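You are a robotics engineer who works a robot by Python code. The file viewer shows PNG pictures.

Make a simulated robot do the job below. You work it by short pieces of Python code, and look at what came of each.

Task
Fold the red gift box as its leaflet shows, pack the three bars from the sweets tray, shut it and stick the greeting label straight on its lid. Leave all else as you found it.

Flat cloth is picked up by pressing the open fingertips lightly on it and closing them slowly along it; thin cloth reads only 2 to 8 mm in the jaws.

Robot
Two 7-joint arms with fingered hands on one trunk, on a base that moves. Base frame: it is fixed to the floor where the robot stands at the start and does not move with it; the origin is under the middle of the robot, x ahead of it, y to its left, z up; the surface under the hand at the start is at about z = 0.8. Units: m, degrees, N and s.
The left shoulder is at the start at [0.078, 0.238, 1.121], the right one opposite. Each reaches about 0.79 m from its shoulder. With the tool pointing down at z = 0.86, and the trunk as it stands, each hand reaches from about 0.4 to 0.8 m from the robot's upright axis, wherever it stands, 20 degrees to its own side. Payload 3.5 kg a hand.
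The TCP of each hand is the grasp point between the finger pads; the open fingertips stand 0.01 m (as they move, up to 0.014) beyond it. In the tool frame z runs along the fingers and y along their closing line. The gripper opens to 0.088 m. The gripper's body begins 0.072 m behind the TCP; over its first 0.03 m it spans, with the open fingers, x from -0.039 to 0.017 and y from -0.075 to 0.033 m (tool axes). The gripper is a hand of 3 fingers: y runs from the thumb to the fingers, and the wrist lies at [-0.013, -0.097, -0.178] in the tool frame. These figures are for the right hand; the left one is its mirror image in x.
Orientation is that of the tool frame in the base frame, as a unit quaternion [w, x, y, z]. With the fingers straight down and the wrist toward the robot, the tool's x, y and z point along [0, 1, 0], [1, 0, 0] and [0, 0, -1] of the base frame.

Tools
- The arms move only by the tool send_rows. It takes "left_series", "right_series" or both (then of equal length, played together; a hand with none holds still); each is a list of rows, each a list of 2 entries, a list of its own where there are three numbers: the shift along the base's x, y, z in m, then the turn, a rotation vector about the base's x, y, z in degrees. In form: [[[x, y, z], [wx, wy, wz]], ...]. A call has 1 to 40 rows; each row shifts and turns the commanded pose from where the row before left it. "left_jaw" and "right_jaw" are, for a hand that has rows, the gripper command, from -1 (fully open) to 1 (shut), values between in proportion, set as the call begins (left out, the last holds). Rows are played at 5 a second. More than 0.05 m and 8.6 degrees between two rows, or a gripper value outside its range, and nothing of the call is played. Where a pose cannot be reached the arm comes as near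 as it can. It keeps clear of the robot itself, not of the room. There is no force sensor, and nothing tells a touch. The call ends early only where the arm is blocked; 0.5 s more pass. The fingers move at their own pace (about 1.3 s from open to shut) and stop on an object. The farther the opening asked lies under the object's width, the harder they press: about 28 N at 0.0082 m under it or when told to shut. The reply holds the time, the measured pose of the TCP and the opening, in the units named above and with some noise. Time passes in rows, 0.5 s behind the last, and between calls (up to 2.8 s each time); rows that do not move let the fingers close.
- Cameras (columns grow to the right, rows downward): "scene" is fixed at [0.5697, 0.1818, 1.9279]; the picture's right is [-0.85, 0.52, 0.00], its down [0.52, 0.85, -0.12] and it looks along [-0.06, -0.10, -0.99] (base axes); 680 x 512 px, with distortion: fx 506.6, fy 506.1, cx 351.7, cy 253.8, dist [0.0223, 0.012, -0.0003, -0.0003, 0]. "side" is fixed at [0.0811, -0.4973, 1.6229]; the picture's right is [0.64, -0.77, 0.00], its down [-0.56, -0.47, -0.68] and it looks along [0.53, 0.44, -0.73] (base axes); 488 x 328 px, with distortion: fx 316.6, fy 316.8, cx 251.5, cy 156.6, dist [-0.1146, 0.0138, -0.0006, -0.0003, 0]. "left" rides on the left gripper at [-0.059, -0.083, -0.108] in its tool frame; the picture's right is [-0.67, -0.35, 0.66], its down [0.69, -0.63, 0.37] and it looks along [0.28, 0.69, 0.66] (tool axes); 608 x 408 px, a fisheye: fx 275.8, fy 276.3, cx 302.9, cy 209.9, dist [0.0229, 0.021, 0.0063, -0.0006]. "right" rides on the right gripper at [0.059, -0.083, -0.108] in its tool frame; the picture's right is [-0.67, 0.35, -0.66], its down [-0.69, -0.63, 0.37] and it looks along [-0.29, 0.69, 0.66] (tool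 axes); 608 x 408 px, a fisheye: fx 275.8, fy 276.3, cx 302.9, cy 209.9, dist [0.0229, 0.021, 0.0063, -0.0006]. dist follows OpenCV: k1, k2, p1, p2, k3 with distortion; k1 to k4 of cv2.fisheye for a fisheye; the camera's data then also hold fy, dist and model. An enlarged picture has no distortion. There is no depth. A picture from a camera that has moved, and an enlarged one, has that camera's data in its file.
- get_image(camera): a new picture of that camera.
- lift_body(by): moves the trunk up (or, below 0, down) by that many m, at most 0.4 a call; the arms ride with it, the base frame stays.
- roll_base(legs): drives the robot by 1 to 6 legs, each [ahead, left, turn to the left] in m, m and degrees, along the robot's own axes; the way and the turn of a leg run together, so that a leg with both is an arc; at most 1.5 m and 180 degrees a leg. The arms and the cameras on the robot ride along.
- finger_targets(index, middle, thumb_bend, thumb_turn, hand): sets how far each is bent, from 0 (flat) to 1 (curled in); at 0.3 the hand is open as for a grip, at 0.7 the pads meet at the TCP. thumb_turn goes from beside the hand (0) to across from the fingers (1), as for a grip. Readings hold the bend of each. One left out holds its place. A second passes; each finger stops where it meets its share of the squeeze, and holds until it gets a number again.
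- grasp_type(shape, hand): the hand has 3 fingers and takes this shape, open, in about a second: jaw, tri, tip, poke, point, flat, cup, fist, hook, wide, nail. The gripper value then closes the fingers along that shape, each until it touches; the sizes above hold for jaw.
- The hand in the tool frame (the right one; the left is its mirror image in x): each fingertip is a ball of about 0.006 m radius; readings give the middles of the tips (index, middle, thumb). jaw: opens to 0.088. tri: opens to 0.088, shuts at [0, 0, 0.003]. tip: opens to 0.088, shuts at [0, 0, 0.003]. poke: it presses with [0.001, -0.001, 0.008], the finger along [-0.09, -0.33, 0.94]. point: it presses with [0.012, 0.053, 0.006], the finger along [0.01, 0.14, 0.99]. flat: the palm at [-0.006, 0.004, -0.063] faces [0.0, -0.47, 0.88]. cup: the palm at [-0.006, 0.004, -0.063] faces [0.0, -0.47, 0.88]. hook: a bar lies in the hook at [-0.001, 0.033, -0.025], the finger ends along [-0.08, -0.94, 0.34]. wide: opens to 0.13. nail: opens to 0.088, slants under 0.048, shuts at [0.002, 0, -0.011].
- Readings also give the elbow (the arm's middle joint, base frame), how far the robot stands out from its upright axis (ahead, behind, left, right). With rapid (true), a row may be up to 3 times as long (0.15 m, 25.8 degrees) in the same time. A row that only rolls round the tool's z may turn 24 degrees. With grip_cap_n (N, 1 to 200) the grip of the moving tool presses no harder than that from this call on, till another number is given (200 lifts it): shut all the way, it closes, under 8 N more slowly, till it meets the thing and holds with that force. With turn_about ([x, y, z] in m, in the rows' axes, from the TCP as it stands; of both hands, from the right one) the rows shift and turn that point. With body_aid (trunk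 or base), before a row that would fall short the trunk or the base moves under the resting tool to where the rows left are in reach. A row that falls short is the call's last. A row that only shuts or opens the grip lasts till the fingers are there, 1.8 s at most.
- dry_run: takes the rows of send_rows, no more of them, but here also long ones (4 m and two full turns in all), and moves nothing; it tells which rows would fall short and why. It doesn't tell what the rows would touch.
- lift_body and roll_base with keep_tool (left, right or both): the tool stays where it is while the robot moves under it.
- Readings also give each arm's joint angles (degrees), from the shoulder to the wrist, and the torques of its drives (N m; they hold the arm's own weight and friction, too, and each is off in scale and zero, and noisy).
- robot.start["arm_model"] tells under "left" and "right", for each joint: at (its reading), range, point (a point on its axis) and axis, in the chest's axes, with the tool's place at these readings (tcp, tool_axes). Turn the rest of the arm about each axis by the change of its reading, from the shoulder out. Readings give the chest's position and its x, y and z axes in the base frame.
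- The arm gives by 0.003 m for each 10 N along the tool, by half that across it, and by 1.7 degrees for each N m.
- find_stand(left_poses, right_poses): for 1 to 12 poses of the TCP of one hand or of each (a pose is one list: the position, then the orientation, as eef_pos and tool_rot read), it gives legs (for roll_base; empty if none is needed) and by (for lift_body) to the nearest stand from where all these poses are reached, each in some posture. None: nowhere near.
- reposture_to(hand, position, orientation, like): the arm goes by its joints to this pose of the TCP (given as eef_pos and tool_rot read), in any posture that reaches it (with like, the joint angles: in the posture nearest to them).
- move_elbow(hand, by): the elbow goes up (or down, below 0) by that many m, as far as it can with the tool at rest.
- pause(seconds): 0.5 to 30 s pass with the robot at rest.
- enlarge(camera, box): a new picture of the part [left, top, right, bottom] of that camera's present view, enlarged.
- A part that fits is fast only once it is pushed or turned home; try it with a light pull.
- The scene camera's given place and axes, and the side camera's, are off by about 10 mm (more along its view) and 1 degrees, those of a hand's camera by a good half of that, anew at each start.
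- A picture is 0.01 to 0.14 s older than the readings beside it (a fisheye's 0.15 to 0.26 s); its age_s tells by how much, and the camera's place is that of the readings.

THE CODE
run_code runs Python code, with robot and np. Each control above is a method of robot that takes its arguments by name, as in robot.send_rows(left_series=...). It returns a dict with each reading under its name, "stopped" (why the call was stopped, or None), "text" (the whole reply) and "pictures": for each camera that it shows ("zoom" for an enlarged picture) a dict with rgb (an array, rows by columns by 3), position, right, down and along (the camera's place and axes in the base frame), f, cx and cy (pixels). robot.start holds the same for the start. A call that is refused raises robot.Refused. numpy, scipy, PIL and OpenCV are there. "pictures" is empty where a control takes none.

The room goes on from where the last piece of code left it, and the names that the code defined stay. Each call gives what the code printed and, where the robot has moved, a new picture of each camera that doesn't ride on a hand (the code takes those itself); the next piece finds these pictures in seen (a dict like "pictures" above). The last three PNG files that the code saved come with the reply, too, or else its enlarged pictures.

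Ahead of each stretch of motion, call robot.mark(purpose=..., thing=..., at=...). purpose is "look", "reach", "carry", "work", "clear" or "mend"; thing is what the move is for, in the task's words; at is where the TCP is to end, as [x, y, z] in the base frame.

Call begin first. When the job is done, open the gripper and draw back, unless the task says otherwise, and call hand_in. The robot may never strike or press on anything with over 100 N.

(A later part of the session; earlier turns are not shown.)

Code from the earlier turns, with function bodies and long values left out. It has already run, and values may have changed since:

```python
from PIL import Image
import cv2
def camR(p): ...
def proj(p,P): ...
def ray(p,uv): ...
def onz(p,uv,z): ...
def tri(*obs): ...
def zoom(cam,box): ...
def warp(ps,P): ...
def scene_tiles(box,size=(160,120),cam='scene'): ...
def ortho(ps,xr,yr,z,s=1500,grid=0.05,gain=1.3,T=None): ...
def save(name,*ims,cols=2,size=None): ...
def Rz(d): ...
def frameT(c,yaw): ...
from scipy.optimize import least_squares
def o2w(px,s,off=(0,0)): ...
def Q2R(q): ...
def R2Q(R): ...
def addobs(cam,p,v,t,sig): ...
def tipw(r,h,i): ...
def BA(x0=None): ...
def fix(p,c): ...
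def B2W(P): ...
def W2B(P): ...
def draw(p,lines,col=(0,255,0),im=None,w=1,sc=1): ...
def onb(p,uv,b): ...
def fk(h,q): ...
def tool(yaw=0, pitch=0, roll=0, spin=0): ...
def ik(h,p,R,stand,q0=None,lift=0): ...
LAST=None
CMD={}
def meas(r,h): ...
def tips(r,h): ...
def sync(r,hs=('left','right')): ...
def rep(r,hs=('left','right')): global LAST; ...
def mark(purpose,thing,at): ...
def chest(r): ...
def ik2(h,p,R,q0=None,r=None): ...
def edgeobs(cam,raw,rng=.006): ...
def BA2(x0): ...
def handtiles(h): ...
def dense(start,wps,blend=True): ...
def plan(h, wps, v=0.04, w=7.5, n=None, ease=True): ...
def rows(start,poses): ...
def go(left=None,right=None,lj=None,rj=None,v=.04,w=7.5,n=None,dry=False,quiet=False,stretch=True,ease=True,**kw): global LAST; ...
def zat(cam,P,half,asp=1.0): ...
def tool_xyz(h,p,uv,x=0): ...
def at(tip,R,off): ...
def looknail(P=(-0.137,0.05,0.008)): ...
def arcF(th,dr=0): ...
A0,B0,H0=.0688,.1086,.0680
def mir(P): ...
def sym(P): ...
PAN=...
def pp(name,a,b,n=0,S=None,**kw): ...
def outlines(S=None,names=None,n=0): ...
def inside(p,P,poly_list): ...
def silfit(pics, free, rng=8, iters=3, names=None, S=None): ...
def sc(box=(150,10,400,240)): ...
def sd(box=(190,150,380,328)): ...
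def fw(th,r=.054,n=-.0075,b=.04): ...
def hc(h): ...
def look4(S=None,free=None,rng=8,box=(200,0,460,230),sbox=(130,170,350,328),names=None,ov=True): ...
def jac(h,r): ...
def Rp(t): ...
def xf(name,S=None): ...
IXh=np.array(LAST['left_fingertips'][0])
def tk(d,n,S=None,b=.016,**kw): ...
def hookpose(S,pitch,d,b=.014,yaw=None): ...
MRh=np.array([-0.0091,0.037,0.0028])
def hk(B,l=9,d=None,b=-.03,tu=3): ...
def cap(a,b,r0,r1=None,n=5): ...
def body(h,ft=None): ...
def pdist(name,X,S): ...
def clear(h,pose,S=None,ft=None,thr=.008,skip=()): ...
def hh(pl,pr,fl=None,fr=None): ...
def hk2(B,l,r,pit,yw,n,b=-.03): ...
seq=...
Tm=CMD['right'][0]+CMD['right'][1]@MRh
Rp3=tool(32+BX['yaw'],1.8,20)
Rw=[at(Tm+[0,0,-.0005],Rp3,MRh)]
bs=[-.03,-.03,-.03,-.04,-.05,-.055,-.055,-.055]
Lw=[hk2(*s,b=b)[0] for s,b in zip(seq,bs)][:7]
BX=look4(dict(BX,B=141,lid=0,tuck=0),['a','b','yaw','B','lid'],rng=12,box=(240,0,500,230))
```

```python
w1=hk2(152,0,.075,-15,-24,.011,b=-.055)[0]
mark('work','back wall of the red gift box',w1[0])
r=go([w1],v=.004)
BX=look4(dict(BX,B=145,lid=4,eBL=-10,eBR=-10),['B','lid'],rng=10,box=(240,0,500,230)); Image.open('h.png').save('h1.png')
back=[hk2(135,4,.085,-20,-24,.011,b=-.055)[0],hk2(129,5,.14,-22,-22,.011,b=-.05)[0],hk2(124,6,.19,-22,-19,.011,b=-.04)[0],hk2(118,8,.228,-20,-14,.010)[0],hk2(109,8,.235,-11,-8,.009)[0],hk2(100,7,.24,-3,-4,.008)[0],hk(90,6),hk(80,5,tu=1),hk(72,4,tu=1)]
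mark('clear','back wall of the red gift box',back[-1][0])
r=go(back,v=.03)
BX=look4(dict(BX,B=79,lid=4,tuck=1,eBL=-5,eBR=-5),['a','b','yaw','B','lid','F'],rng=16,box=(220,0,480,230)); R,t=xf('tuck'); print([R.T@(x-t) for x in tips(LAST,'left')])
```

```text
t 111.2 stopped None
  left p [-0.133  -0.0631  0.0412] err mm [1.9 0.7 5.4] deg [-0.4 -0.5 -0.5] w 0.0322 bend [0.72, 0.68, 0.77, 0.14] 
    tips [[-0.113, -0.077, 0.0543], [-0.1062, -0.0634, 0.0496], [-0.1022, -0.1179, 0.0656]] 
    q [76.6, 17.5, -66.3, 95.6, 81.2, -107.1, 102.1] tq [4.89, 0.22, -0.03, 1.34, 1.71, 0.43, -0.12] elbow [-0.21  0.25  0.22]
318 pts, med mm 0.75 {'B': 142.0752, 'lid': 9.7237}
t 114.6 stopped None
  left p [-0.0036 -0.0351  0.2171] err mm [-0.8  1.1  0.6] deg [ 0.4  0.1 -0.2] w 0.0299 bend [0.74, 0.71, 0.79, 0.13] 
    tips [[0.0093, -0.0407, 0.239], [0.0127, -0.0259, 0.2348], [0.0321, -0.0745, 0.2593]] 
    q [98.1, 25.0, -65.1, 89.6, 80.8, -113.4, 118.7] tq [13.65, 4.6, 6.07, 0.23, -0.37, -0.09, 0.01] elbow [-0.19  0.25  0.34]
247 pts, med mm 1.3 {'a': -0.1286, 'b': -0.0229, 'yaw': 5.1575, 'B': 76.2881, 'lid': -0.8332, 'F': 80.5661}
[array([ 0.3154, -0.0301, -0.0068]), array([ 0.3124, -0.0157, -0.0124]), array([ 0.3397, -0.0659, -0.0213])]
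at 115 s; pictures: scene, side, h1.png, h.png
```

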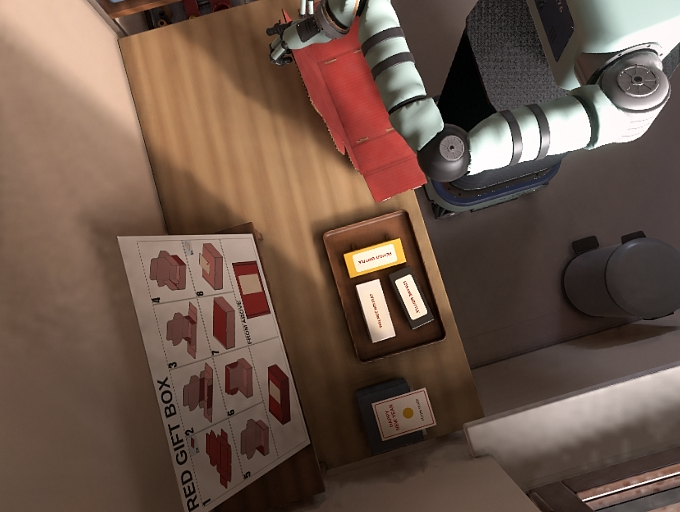

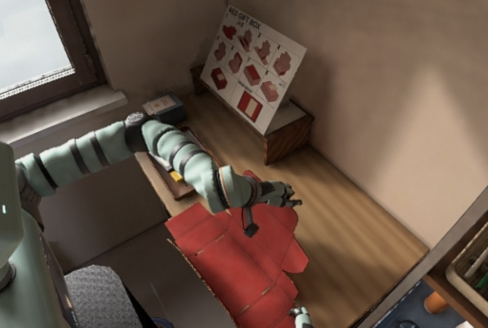

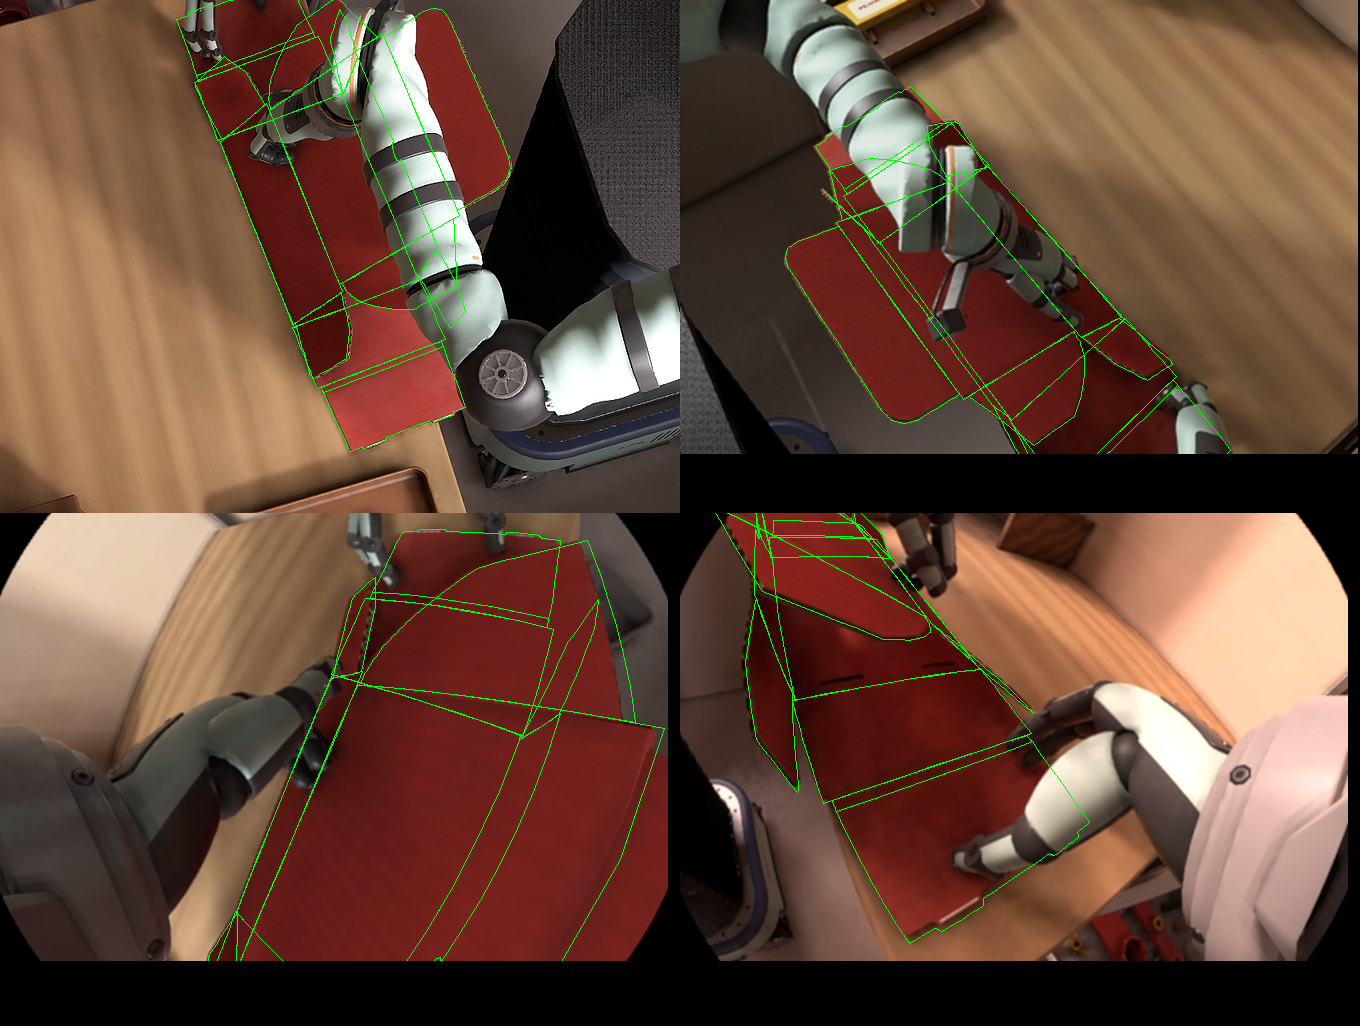

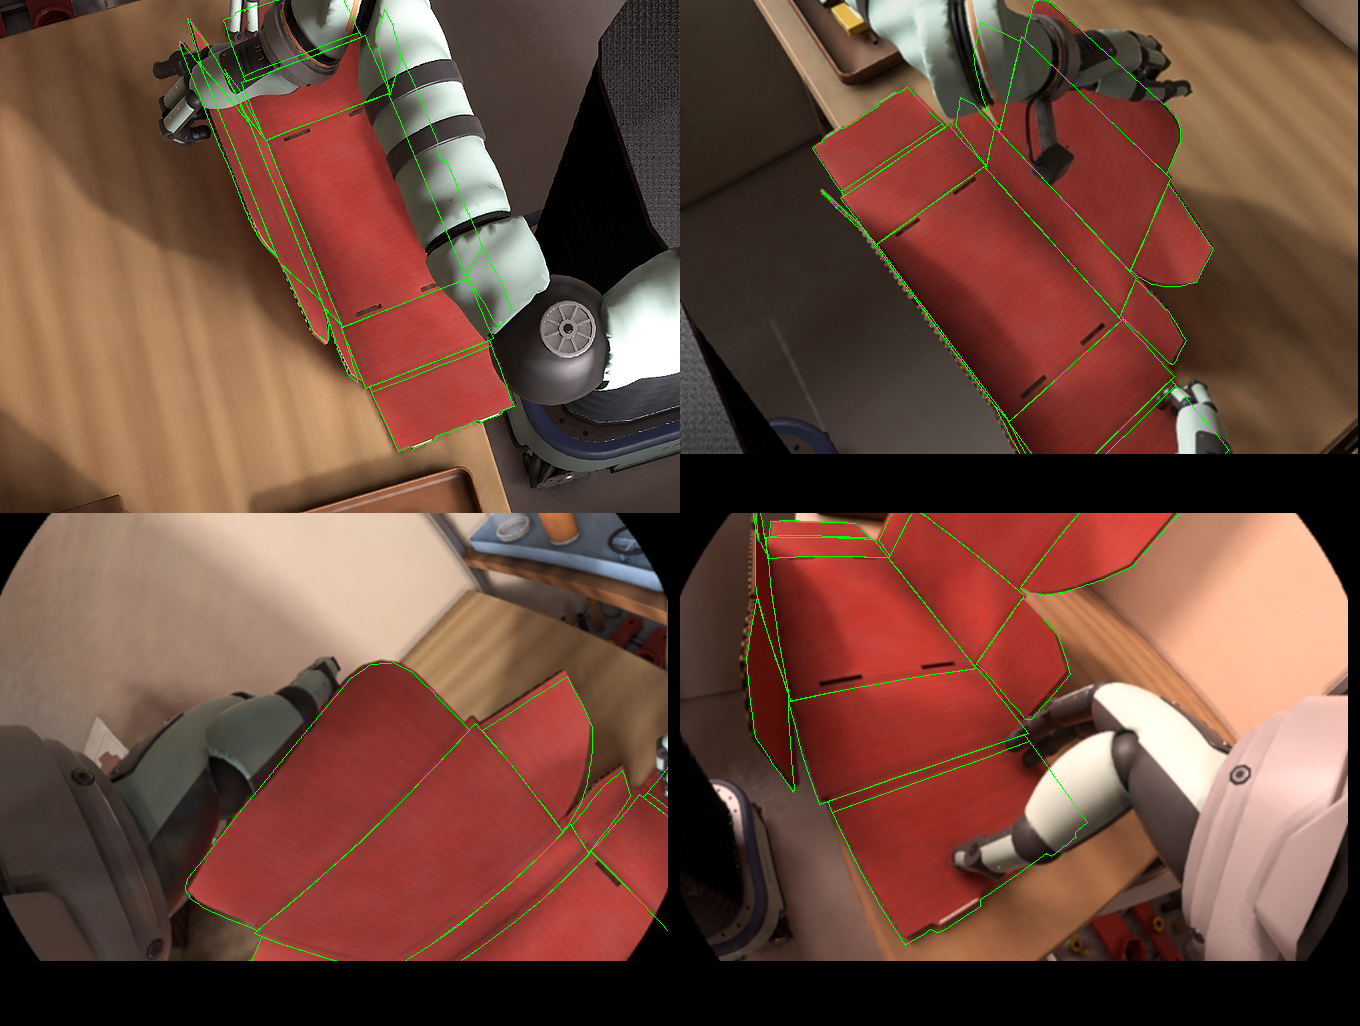

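```python
BX.update(a=-.1258,b=-.0234,yaw=4.8,B=75.,lid=1.,tuck=0.,F=80.)
pl,Rl=CMD['left']
Lw=[(pl+[.022,0,.004],None,.02),(pl+[.034,.005,.045],None,.025),((-.0,.12,.30),tool(-15,5,-10)),((-.05,.2,.2),tool(-20,5,-25))]
Rq=tool(80+BX['yaw'],-.3,0); pin=pp('floor',.0,-.058); pin[2]=.008
Rw=[(CMD['right'][0]+[0,0,.022],None,.015),(pin+[0,0,.022],Rq),(pin,Rq,.009)]
for w in Lw[:2]: print(clear('left',w))
print(clear('right',Rw[1]))
mark('clear','back wall of the red gift box',Lw[-1][0])
if go(Lw,Rw,dry=True):
    r=go(Lw,Rw)
    r=robot.grasp_type(shape='jaw',hand='left')
    BX=look4(BX,['a','b','yaw','B','lid','F'],rng=12,box=(220,0,480,230))
    BX=look4(BX,['eFL','eFR','eBL','eBR','wL','wR','tuck'],rng=6,box=(220,0,480,230))
```

```text
Traceback (most recent call last):
  File "code50", line 7, in <module>
    for w in Lw[:2]: print(clear('left',w))
                           ~~~~~^^^^^^^^^^
  File "code47", line 19, in clear
    X=c@pose[1].T+pose[0]
        ^^^^^^^^^
AttributeError: 'NoneType' object has no attribute 'T'
at 115 s; pictures: none, as the robot has not moved
```

```python
for w in Lw[:2]: print(clear('left',(w[0],Rl)))
print(clear('right',Rw[1]))
mark('clear','back wall of the red gift box',Lw[-1][0])
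if go(Lw,Rw,dry=True):
    r=go(Lw,Rw)
    r=robot.grasp_type(shape='jaw',hand='left'); LAST=r
    BX=look4(BX,['a','b','yaw','B','lid','F'],rng=12,box=(220,0,480,230))
    BX=look4(BX,['eFL','eFR','eBL','eBR','wL','wR','tuck'],rng=6,box=(220,0,480,230))
```

```text
12 rows: every row is in reach
t 118.2 stopped None
  left p [-0.0477  0.2002  0.2008] err mm [2.3 0.2 0.8] deg [ 0.1 -0.3 -0.2] w 0.0335 bend [0.71, 0.66, 0.72, 0.14] 
    tips [[-0.0289, 0.1952, 0.2196], [-0.0233, 0.2067, 0.2108], [-0.0197, 0.1672, 0.2528]] 
    q [52.6, 67.1, -25.8, 112.7, 100.1, -72.7, 58.8] tq [10.5, 7.01, 6.07, 0.69, 0.01, 0.31, 0.04] elbow [-0.33  0.5   0.26]
  right p [-0.1205 -0.0797  0.0121] err mm [0.4 1.5 4.1] deg [ 0.3 -0.6 -0.4] w 0.0621 bend [0.41, 0.42, 0.42, 0.99] 
    tips [[-0.1211, -0.0412, 0.0089], [-0.108, -0.044, 0.0091], [-0.1251, -0.1175, 0.0101]] 
    q [44.9, 45.0, -38.5, 106.5, 100.1, -82.1, -9.8] tq [5.31, 3.74, 3.01, 2.16, -0.81, -0.62, -0.17] elbow [-0.31 -0.39  0.15]
392 pts, med mm 0.94 {'a': -0.1266, 'b': -0.023, 'yaw': 5.049, 'B': 71.6571, 'lid': -0.4368, 'F': 78.3717}
360 pts, med mm 0.48 {'eFL': -6.2984, 'eFR': -8.9738, 'eBL': 0.0869, 'eBR': 0.1688, 'wL': -0.2582, 'wR': 0.7465, 'tuck': 0.6704}
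at 121 s; pictures: scene, side, h.png
```

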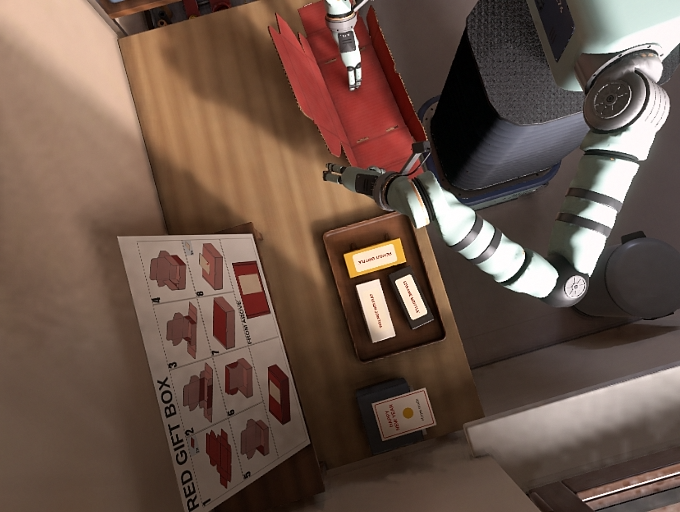

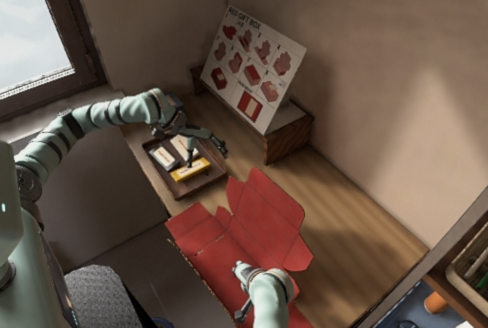

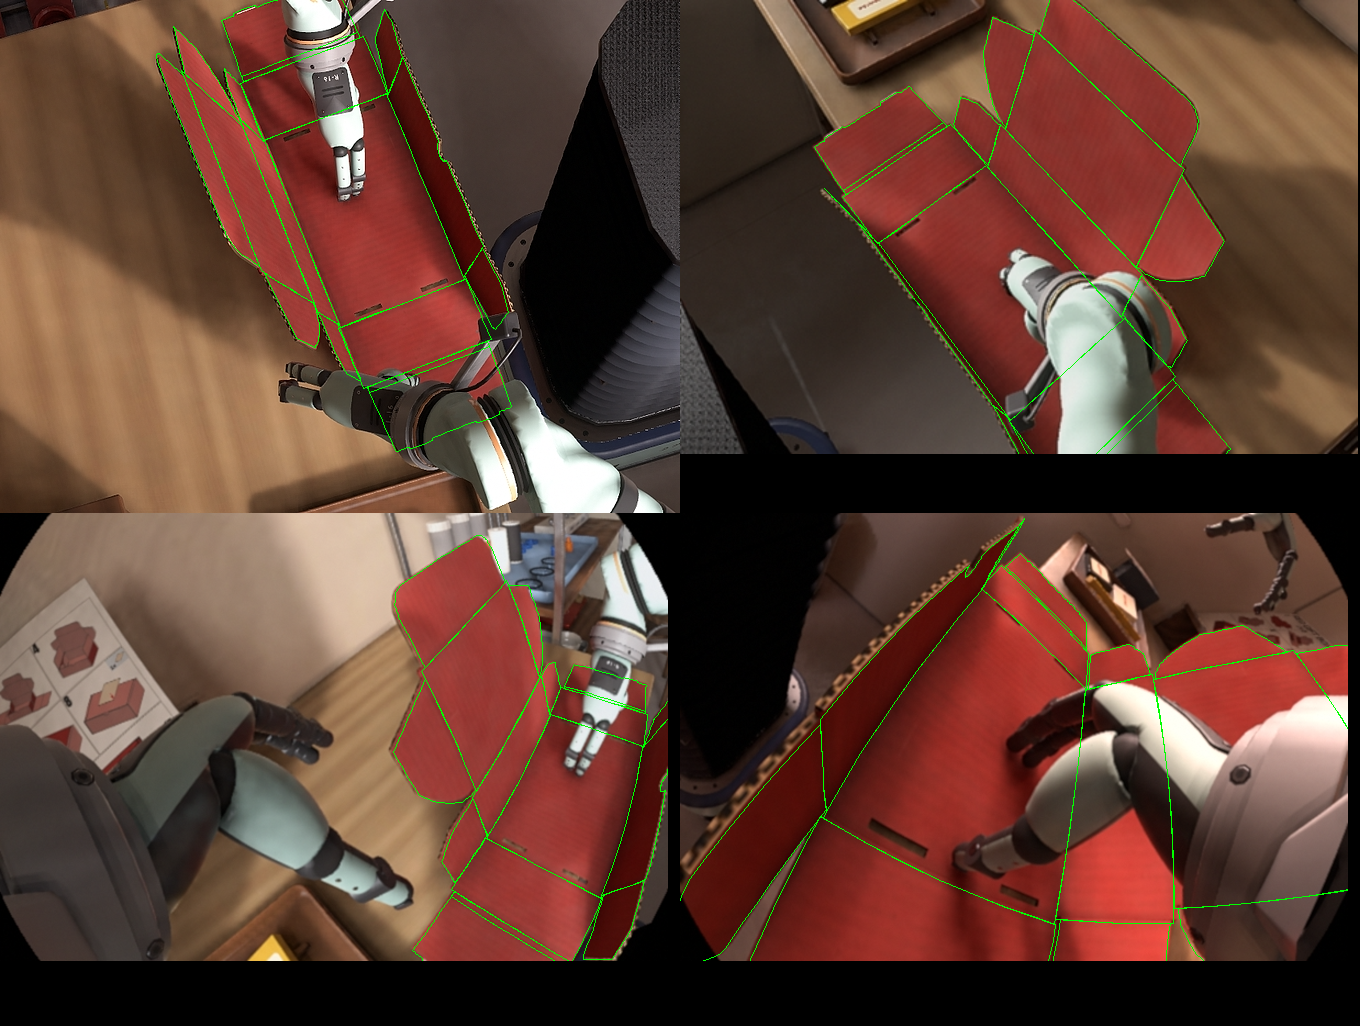

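```python
def moved(pose,S0,S1):
    R0,t0=xf('floor',S0); R1,t1=xf('floor',S1); Rr=R1@R0.T; return (Rr@(pose[0]-t0)+t1,Rr@pose[1])
S1=dict(BX,a=-.135,b=-.023,yaw=0.)
FTc=[[-.005,.006,.003],[.009,.006,.003],[0,-.007,.003]]
def earpose(h,ear,ang,S=None,r=.046,hgt=.043,n=.015):
    S=dict(S or BX,**{ear:ang}); s=1 if h=='left' else -1; back=ear[1]=='B'
    p=pp(ear,(A0+hgt)*(1 if back else -1),s*(.1056+r),-n,S=S)
    if back: yw,pit,ro=np.interp(ang,[0,45,100,160],[-10,-20,-50,-72]),np.interp(ang,[0,45,100,160],[0,8,10,8]),np.interp(ang,[0,30,60,100,160],[-34,-32,-18,-3,6])
    else: yw,pit,ro=np.interp(ang,[0,90,160],[-72,-72,-80]),8,np.interp(ang,[0,90,160],[6,0,-6])
    return (p,tool(S['yaw']+s*yw,pit,s*ro)),S
for ang in (-12,0,20,40,60,80,100,120,140,160):
    w,S=earpose('left','eBL',ang,S1); print(ang,w[0],clear('left',w,S,FTc,.006),hh(w,moved(CMD['right'],BX,S1),FTc))
for ang in (-20,0,40,80,120,160):
    w,S=earpose('left','eFL',ang,dict(S1,eBL=88)); print(ang,w[0],clear('left',w,S,FTc,.006),hh(w,moved(CMD['right'],BX,S1),FTc))
w0=earpose('left','eBL',-14,S1)[0]
Lw=[(w0[0]+[0,.055,.06],w0[1]),(w0[0]+[0,.03,.015],w0[1])]
go(Lw+[earpose('left','eBL',a,S1)[0] for a in range(-14,161,15)],dry=True)
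```

```text
-12 [-0.0297  0.1245  0.0347] thumb-eBL:-7 (np.float64(0.165), 'thumb-f1')
0 [-0.0384  0.1286  0.0376] thumb-eBL:-7 (np.float64(0.165), 'f0-f1')
20 [-0.0542  0.131   0.0428] thumb-eBL:-6 (np.float64(0.16), 'f0-f1')
40 [-0.0698  0.1275  0.048 ] thumb-eBL:-0 f0-eBL:6 f0-wL:4 (np.float64(0.151), 'f0-f1')
60 [-0.0834  0.1186  0.0525] f0-eBL:1 (np.float64(0.139), 'f0-f1')
80 [-0.0932  0.1054  0.0558] f0-eBL:-7 (np.float64(0.122), 'f0-f1')
100 [-0.0981  0.0894  0.0574] f0-eBL:-6 f1-eBL:-1 (np.float64(0.101), 'f0-f1')
120 [-0.0976  0.0726  0.0572] f0-eBL:-4 f1-eBL:-7 (np.float64(0.083), 'f0-f1')
140 [-0.0916  0.057   0.0552] f0-eBL:1 f1-eBL:-5 (np.float64(0.068), 'f0-f1')
160 [-0.081   0.0445  0.0517] f1-eBL:-4 (np.float64(0.058), 'f0-f1')
-20 [-0.2417  0.1207  0.0376] f1-eFL:-6 (np.float64(0.144), 'f1-f0')
0 [-0.2272  0.1286  0.0406] f1-eFL:-6 (np.float64(0.144), 'f1-f0')
40 [-0.1948  0.1275  0.0473] f0-eFL:-5 f1-eFL:-7 (np.float64(0.133), 'f1-f0')
80 [-0.1706  0.1054  0.0522] f0-eFL:-6 f1-eFL:-5 (np.float64(0.107), 'f0-f0')
120 [-0.1661  0.0726  0.0532] f0-eFL:-5 f1-eFL:5 (np.float64(0.079), 'f1-f0')
160 [-0.1833  0.0445  0.0496] f0-eFL:1 (np.float64(0.057), 'f1-f0')
16 rows: every row is in reach
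at 124 s; pictures: scene, side
```

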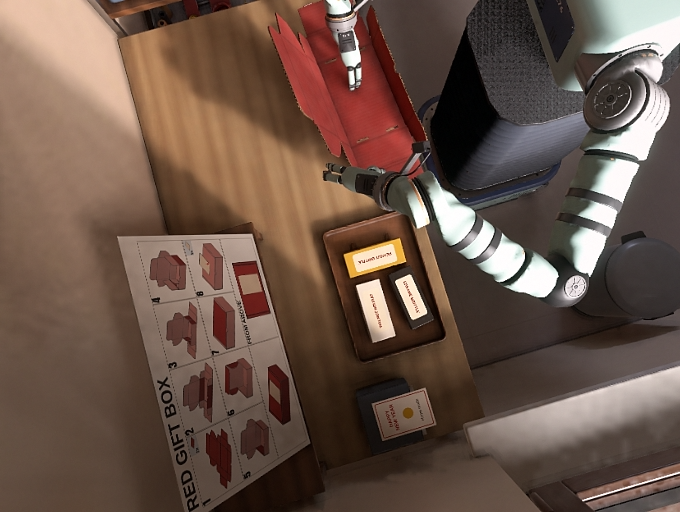

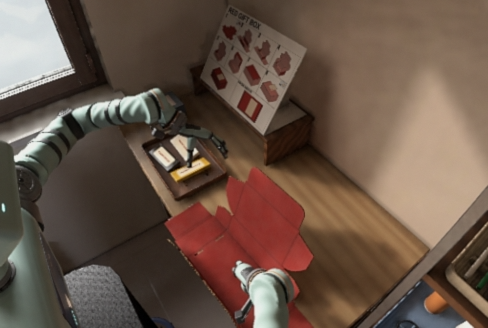

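```python
w0=earpose('left','eBL',-22,S1)[0]
Lw=[(w0[0]+[0,.06,.06],w0[1]),(w0[0]+[0,.025,.012],w0[1])]
Rw=[moved(CMD['right'],BX,S1)]
mark('reach','back left corner flap of the red gift box',Lw[-1][0])
r=go(Lw,Rw,lj=.93,n=7); print(r['left_fingertips'])
BX=look4(S1,['a','b','yaw','B','lid','F'],rng=12,box=(220,0,480,230))
T=tips(LAST,'left').mean(0); save('g.png',zat('left',T,80),zat('scene',T+[0,0,.02],35),zat('side',T+[0,0,.02],22),zat('right',T,50))
```

```text
t 125.4 stopped None
  left p [-0.0214  0.146   0.0413] err mm [ 1.7  1.4 -3.2] deg [ 0.3 -0.1 -0.3] w 0.035 bend [0.58, 0.52, 0.54, 1.0] 
    tips [[-0.0036, 0.1371, 0.0408], [0.0056, 0.1472, 0.0341], [-0.045, 0.1488, 0.0396]] 
    q [42.7, 47.8, -33.7, 100.7, 76.8, -59.4, 59.6] tq [11.12, 5.95, 5.68, 2.6, -0.01, 0.43, -0.02] elbow [-0.32  0.44  0.16]
  right p [-0.1333 -0.0808  0.0121] err mm [1.2 0.7 4.1] deg [ 0.2 -0.9 -0.5] w 0.0644 bend [0.41, 0.38, 0.42, 0.99] 
    tips [[-0.1309, -0.0425, 0.0091], [-0.1164, -0.0431, 0.0089], [-0.1412, -0.118, 0.0101]] 
    q [42.5, 46.5, -38.2, 112.0, 94.7, -79.9, -2.3] tq [2.66, 2.79, 0.73, 2.85, 0.31, -1.07, -0.13] elbow [-0.32 -0.4   0.15]
[[-0.0044, 0.0191, 0.0035], [0.009, 0.0264, 0.0027], [-0.0003, -0.0237, 0.0022]]
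375 pts, med mm 1.17 {'a': -0.1286, 'b': -0.0241, 'yaw': 5.3026, 'B': 69.2812, 'lid': 0.4249, 'F': 79.073}
at 126 s; pictures: scene, side, h.png, g.png
```

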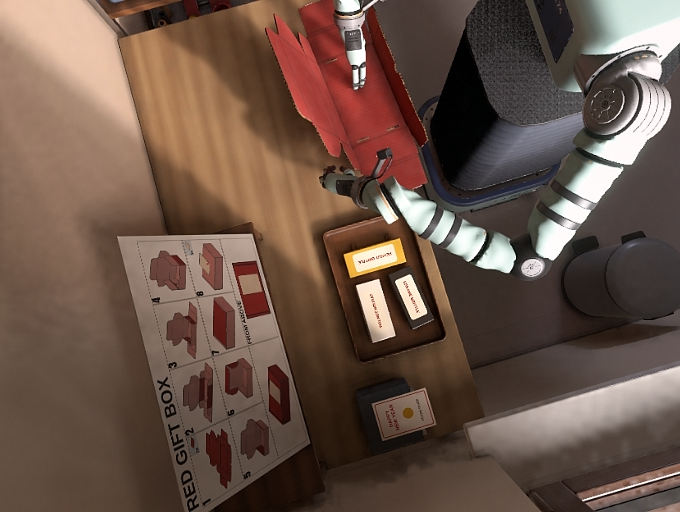

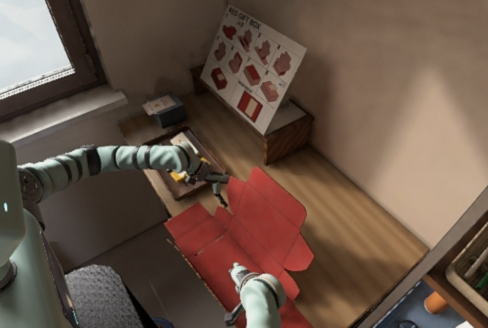

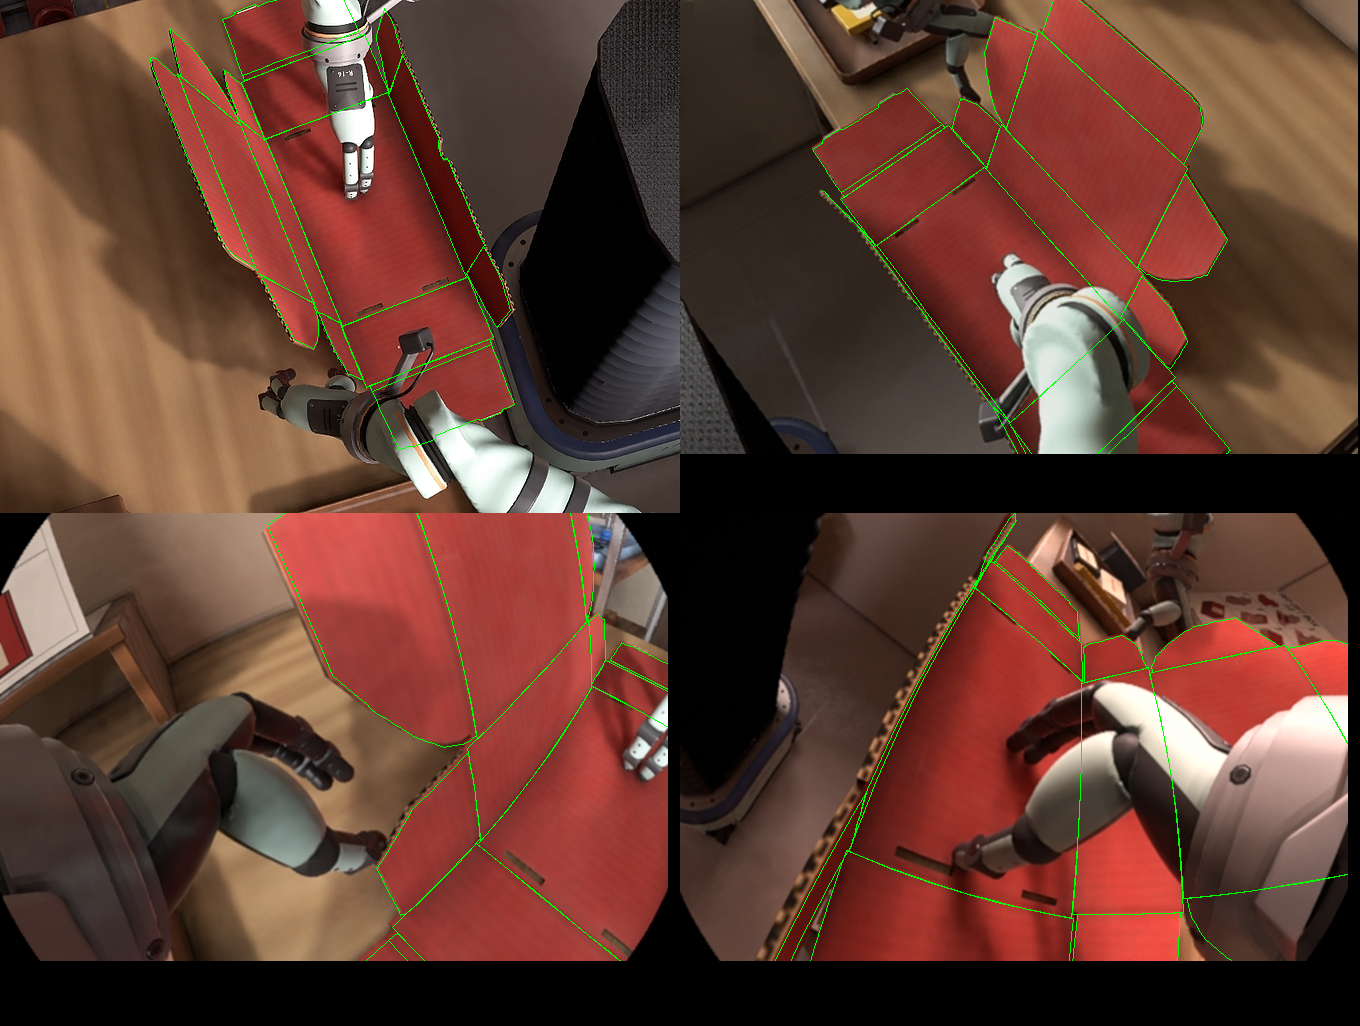

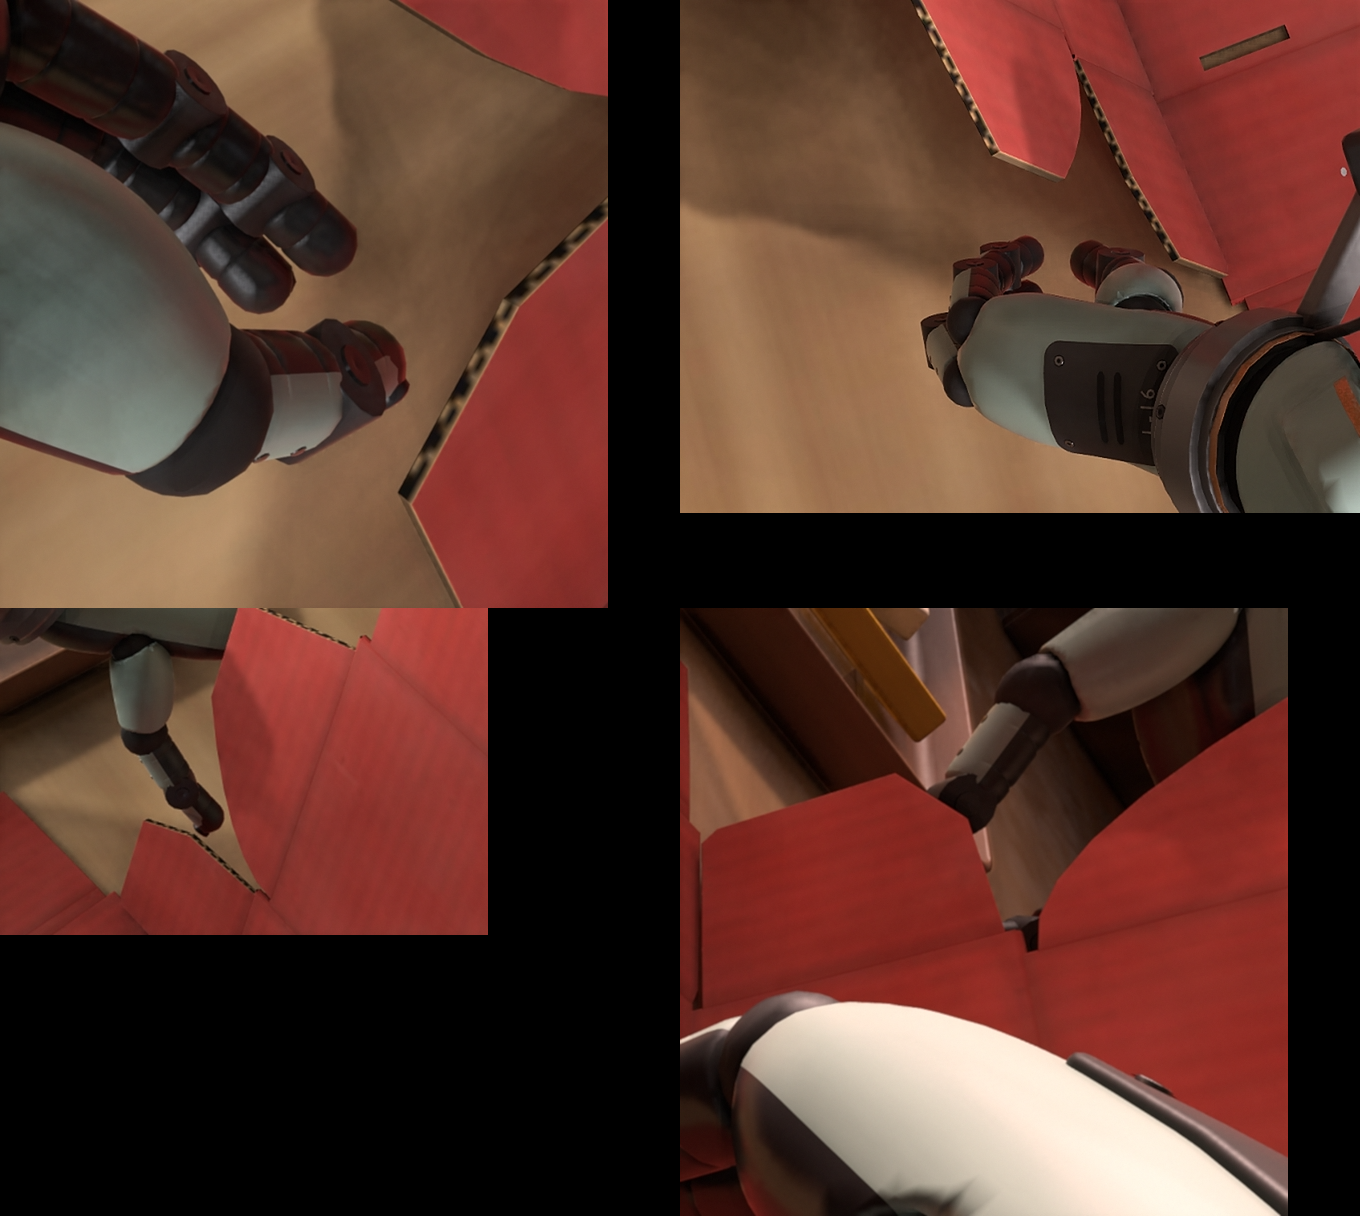

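```python
CMD['left']=(CMD['left'][0]+[.0015,.001,-.001],CMD['left'][1])
Lw=[earpose('left','eBL',a)[0] for a in (-14,0,15,30,45,60,75,90,105,120,135,150)]
mark('work','back left corner flap of the red gift box',Lw[-1][0])
r=go(Lw,v=.02,w=8.3); print(r['left_fingertips'])
BX=look4(dict(BX,eBL=150),None,box=(220,0,480,230))
```

```text
t 129.3 stopped None
  left p [-0.0873  0.0576  0.06  ] err mm [-2.   4.1  5.5] deg [-0.4 -0.2 -0.1] w 0.0014 bend [0.7, 0.7, 0.69, 1.0] 
    tips [[-0.0892, 0.0495, 0.057], [-0.0768, 0.0575, 0.0592], [-0.0896, 0.0638, 0.0561]] 
    q [56.3, 45.9, -50.6, 112.3, 74.0, -63.3, 22.3] tq [9.39, 0.19, 3.26, 3.2, 0.74, 0.9, -0.1] elbow [-0.28  0.42  0.19]
[[-0.0056, 0.0059, 0.0035], [0.0092, 0.0046, 0.0023], [0.0004, -0.0071, 0.0029]]
at 129 s; pictures: scene, side, h.png
```

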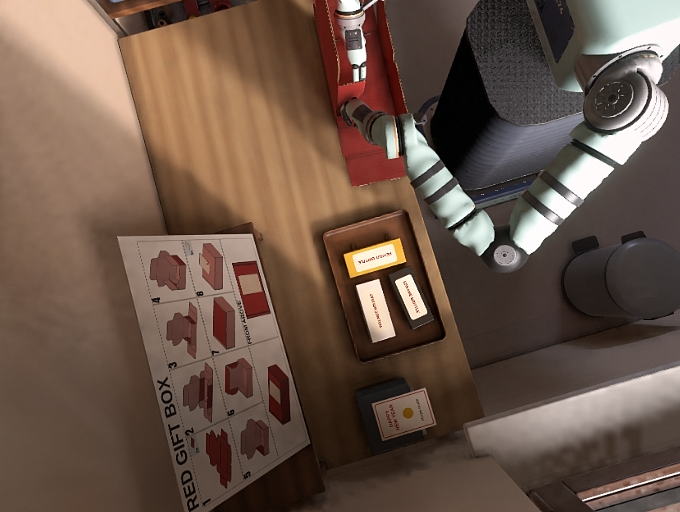

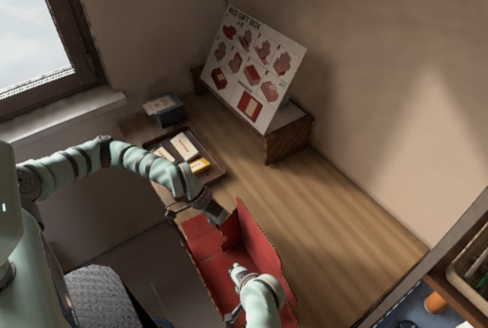

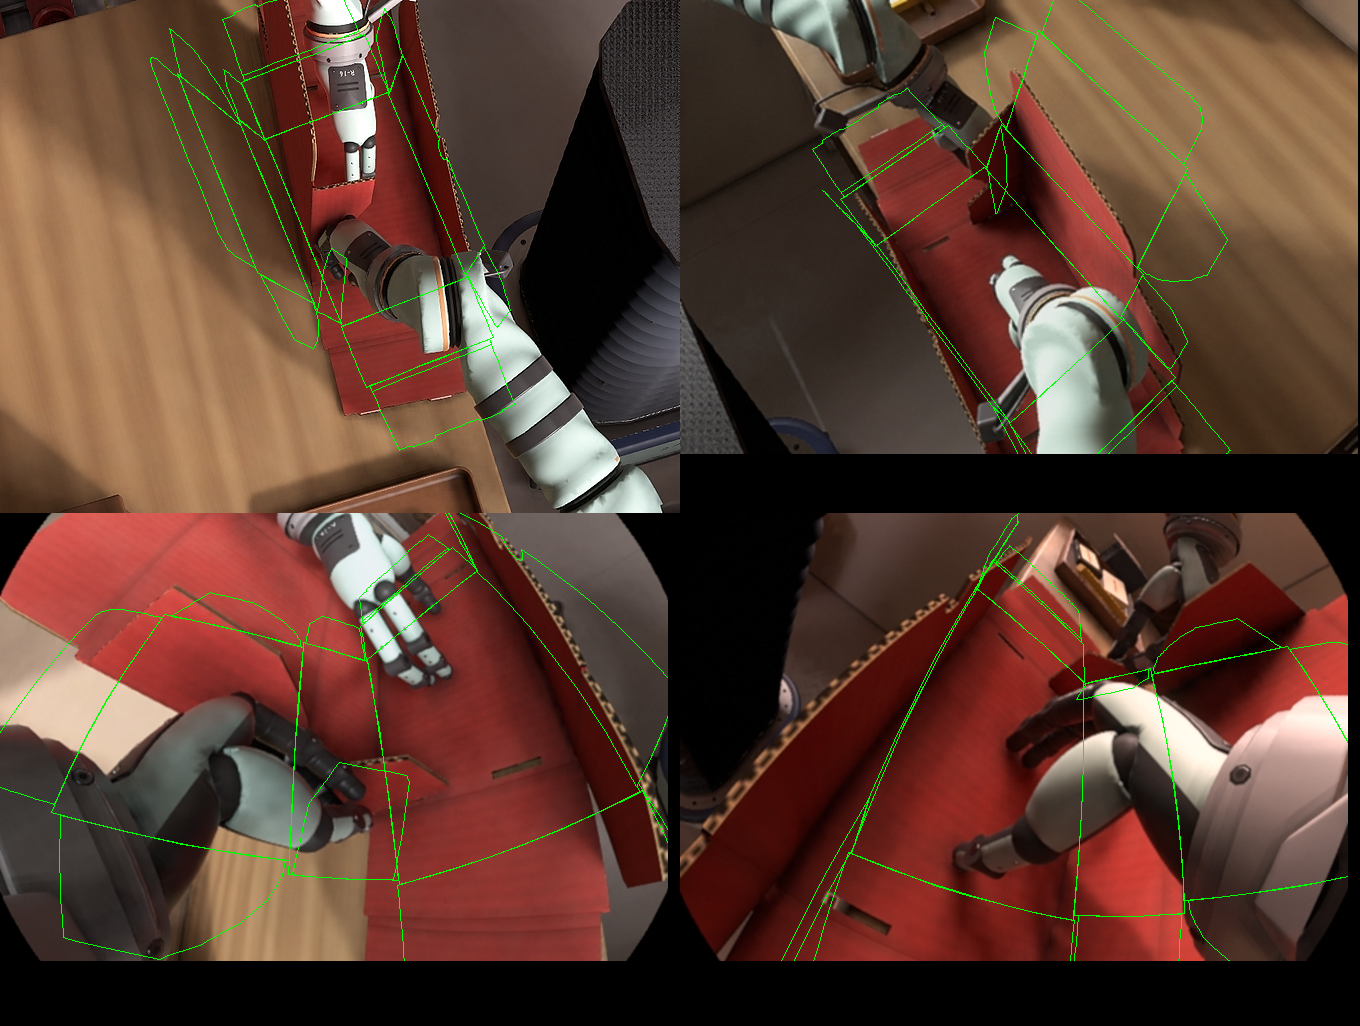

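```python
def clickfit(obs,free,S):
    # obs: (picture, panel, a, b, (u,v))
    def res(x):
        T=dict(S,**dict(zip(free,x))); return np.r_[np.concatenate([proj(p,B2W(pp(k,a,b,S=T)))-np.array(uv) for p,k,a,b,uv in obs]),[(T[k]-S[k])/(.05 if k in 'ab' else 40) for k in free]]
    s=least_squares(res,[S[k] for k in free],loss='soft_l1',x_scale=[.001 if k in 'ab' else 1 for k in free]); T=dict(S,**dict(zip(free,map(float,s.x))))
    print({k:round(T[k],4) for k in free},np.abs(s.fun).max().round(1)); return T
ps=[sc((220,0,480,230)),sd((130,170,350,328)),hc('left'),hc('right')]
ob=[(ps[0],'iL',.063,.25,(344,414)),(ps[0],'oL',.07,.1772,(326,349)),(ps[2],'oL',.07,.1772,(365/1.1,(913-513)/1.1)),(ps[2],'oL',-.07,.1772,(609/1.1,(911-513)/1.1)),(ps[2],'floor',-.037,.1016,(517/1.1,(767-513)/1.1)),(ps[3],'floor',-.037,-.1016,((862-680)/1.1,(914-513)/1.1)),(ps[3],'floor',-.037,.1016,((1012-680)/1.1,(647-513)/1.1)),(ps[1],'floor',-.037,.1016,((936-680)/1.39,243/1.39)),
(ps[0],'wL',.244,.156,(375,180)),(ps[1],'eBL',.075,.1703,((972-680)/1.39,225/1.39)),(ps[2],'eBL',.075,.1703,(447/1.1,(782-513)/1.1)),(ps[2],'wL',.244,.156,(166/1.1,(588-513)/1.1))]
S=clickfit(ob,['a','b','yaw','B','wL','eBL'],dict(BX,a=-.11,b=-.05,yaw=-10,B=92,wL=95,eBL=95))
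BX=look4(S,['a','b','yaw','B','lid','F','wL'],rng=6,box=(220,0,480,230))
R,t=xf('floor'); print([R.T@(x-t) for x in tips(LAST,'left')],[R.T@(x-t) for x in tips(LAST,'right')]); print(clear('left',meas(LAST,'left')))
```

```text
{'a': -0.1276, 'b': -0.0614, 'yaw': -5.3066, 'B': 93.2286, 'wL': 96.0576, 'eBL': 95.583} 5.6
248 pts, med mm 0.6 {'a': -0.129, 'b': -0.0606, 'yaw': -4.8249, 'B': 91.5447, 'lid': 3.1375, 'F': 78.0006, 'wL': 104.1063}
[array([0.0304, 0.1131, 0.0555]), array([0.0421, 0.1221, 0.0577]), array([0.0288, 0.1273, 0.0546])] [array([-0.0053,  0.0151,  0.0077]), array([0.0082, 0.0138, 0.008 ]), array([-0.0081, -0.0599,  0.0087])]
palm-wL:8 f0-eBL:-2 f0-wL:-9 f1-lid:3 f1-eBL:6 f1-wL:-2
at 129 s; pictures: h.png
```

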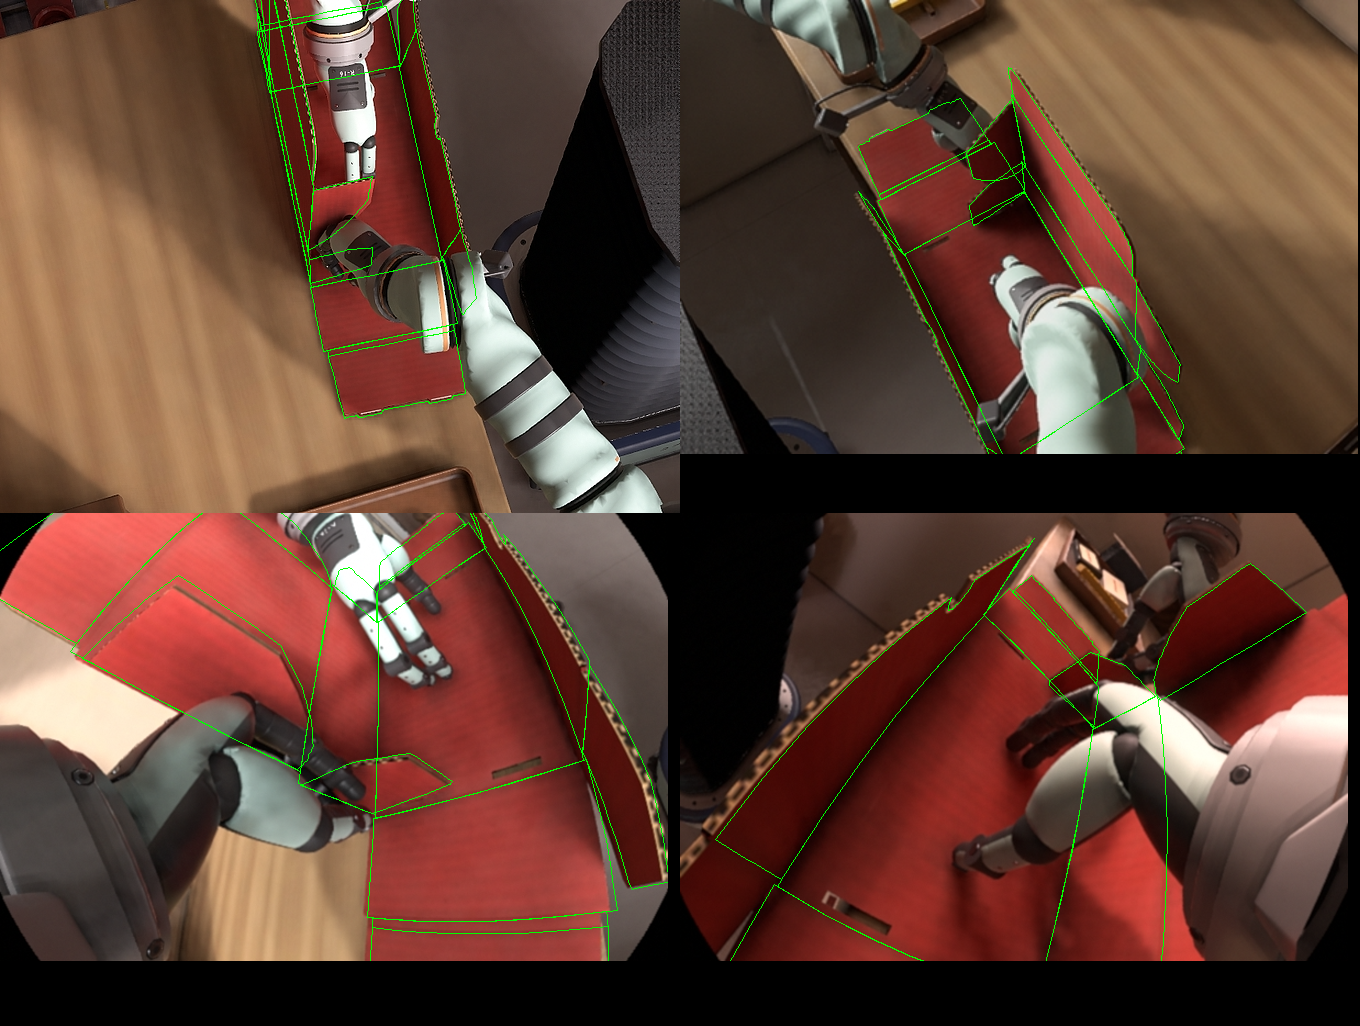

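```python
def fl(a,b,z,S=None):
    p=pp('floor',a,b,S=S); p[2]=z; return p
def ft(yaw,pitch=0,roll=0,S=None): return tool((S or BX)['yaw']+yaw,pitch,roll)
Lw=[(fl(.028,.135,.052),ft(-70,20,3)),(fl(.018,.165,.04),ft(-80,38,0))]
mark('mend','back left corner flap of the red gift box',Lw[-1][0])
if go(Lw,dry=True):
    r=go(Lw,v=.015,w=6)
    r=go(right=[(CMD['right'][0]+[0,-.02,.026],None)],v=.02)
    r=robot.grasp_type(shape='wide',hand='right'); rep(r,['right']); print(r['right_fingertips'])
    BX=look4(dict(BX,B=72,lid=0,wL=55,eBL=52),['a','b','yaw','B','lid','F','wL','eBL'],rng=12,box=(220,0,480,230))
```

```text
7 rows: every row is in reach
t 131.5 stopped None
  left p [-0.0989  0.1038  0.0416] err mm [-1.8  1.5  1.6] deg [ 0.  -0.  -0.1] w 0.0015 bend [0.68, 0.68, 0.69, 1.0] 
    tips [[-0.1025, 0.0953, 0.0431], [-0.0895, 0.0961, 0.0429], [-0.0997, 0.1086, 0.0329]] 
    q [36.0, 44.5, -32.3, 94.8, 134.8, -59.8, -57.3] tq [9.95, 5.72, 5.42, 3.13, 0.45, 0.24, 0.03] elbow [-0.35  0.44  0.13]
t 133.0 stopped None
  right p [-0.1359 -0.1031  0.0351] err mm [-1.4 -1.6  1.1] deg [-0.5 -0.2 -0.2] w 0.0619 bend [0.41, 0.42, 0.42, 0.99] 
    tips [[-0.1341, -0.0657, 0.0314], [-0.1196, -0.0684, 0.0327], [-0.1423, -0.1404, 0.0334]] 
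    q [43.4, 51.3, -36.6, 114.4, 100.1, -81.6, -1.7] tq [7.35, 4.43, 5.79, 3.9, 0.05, 0.35, -0.13] elbow [-0.32 -0.42  0.17]
t 133.9 stopped None
  right p [-0.1359 -0.1031  0.035 ] err mm [-1.4 -1.6  1. ] deg [-0.5 -0.2 -0.2] w 0.1266 bend [0.14, 0.16, 0.0, 1.0] 
    tips [[-0.128, -0.0334, 0.0464], [-0.1133, -0.0365, 0.0428], [-0.1479, -0.1717, 0.0477]] 
    q [43.4, 51.3, -36.6, 114.4, 100.1, -81.6, -1.7] tq [7.46, 3.59, 5.61, 3.59, 0.0, 0.29, -0.12] elbow [-0.32 -0.42  0.17]
[[0.0049, 0.0698, -0.0123], [-0.0101, 0.0695, -0.0087], [-0.0007, -0.0698, -0.0118]]
389 pts, med mm 0.99 {'a': -0.1295, 'b': -0.0627, 'yaw': -5.1242, 'B': 72.8037, 'lid': -1.2884, 'F': 77.7136, 'wL': 49.8137, 'eBL': 46.8441}
at 134 s; pictures: scene, side, h.png
```

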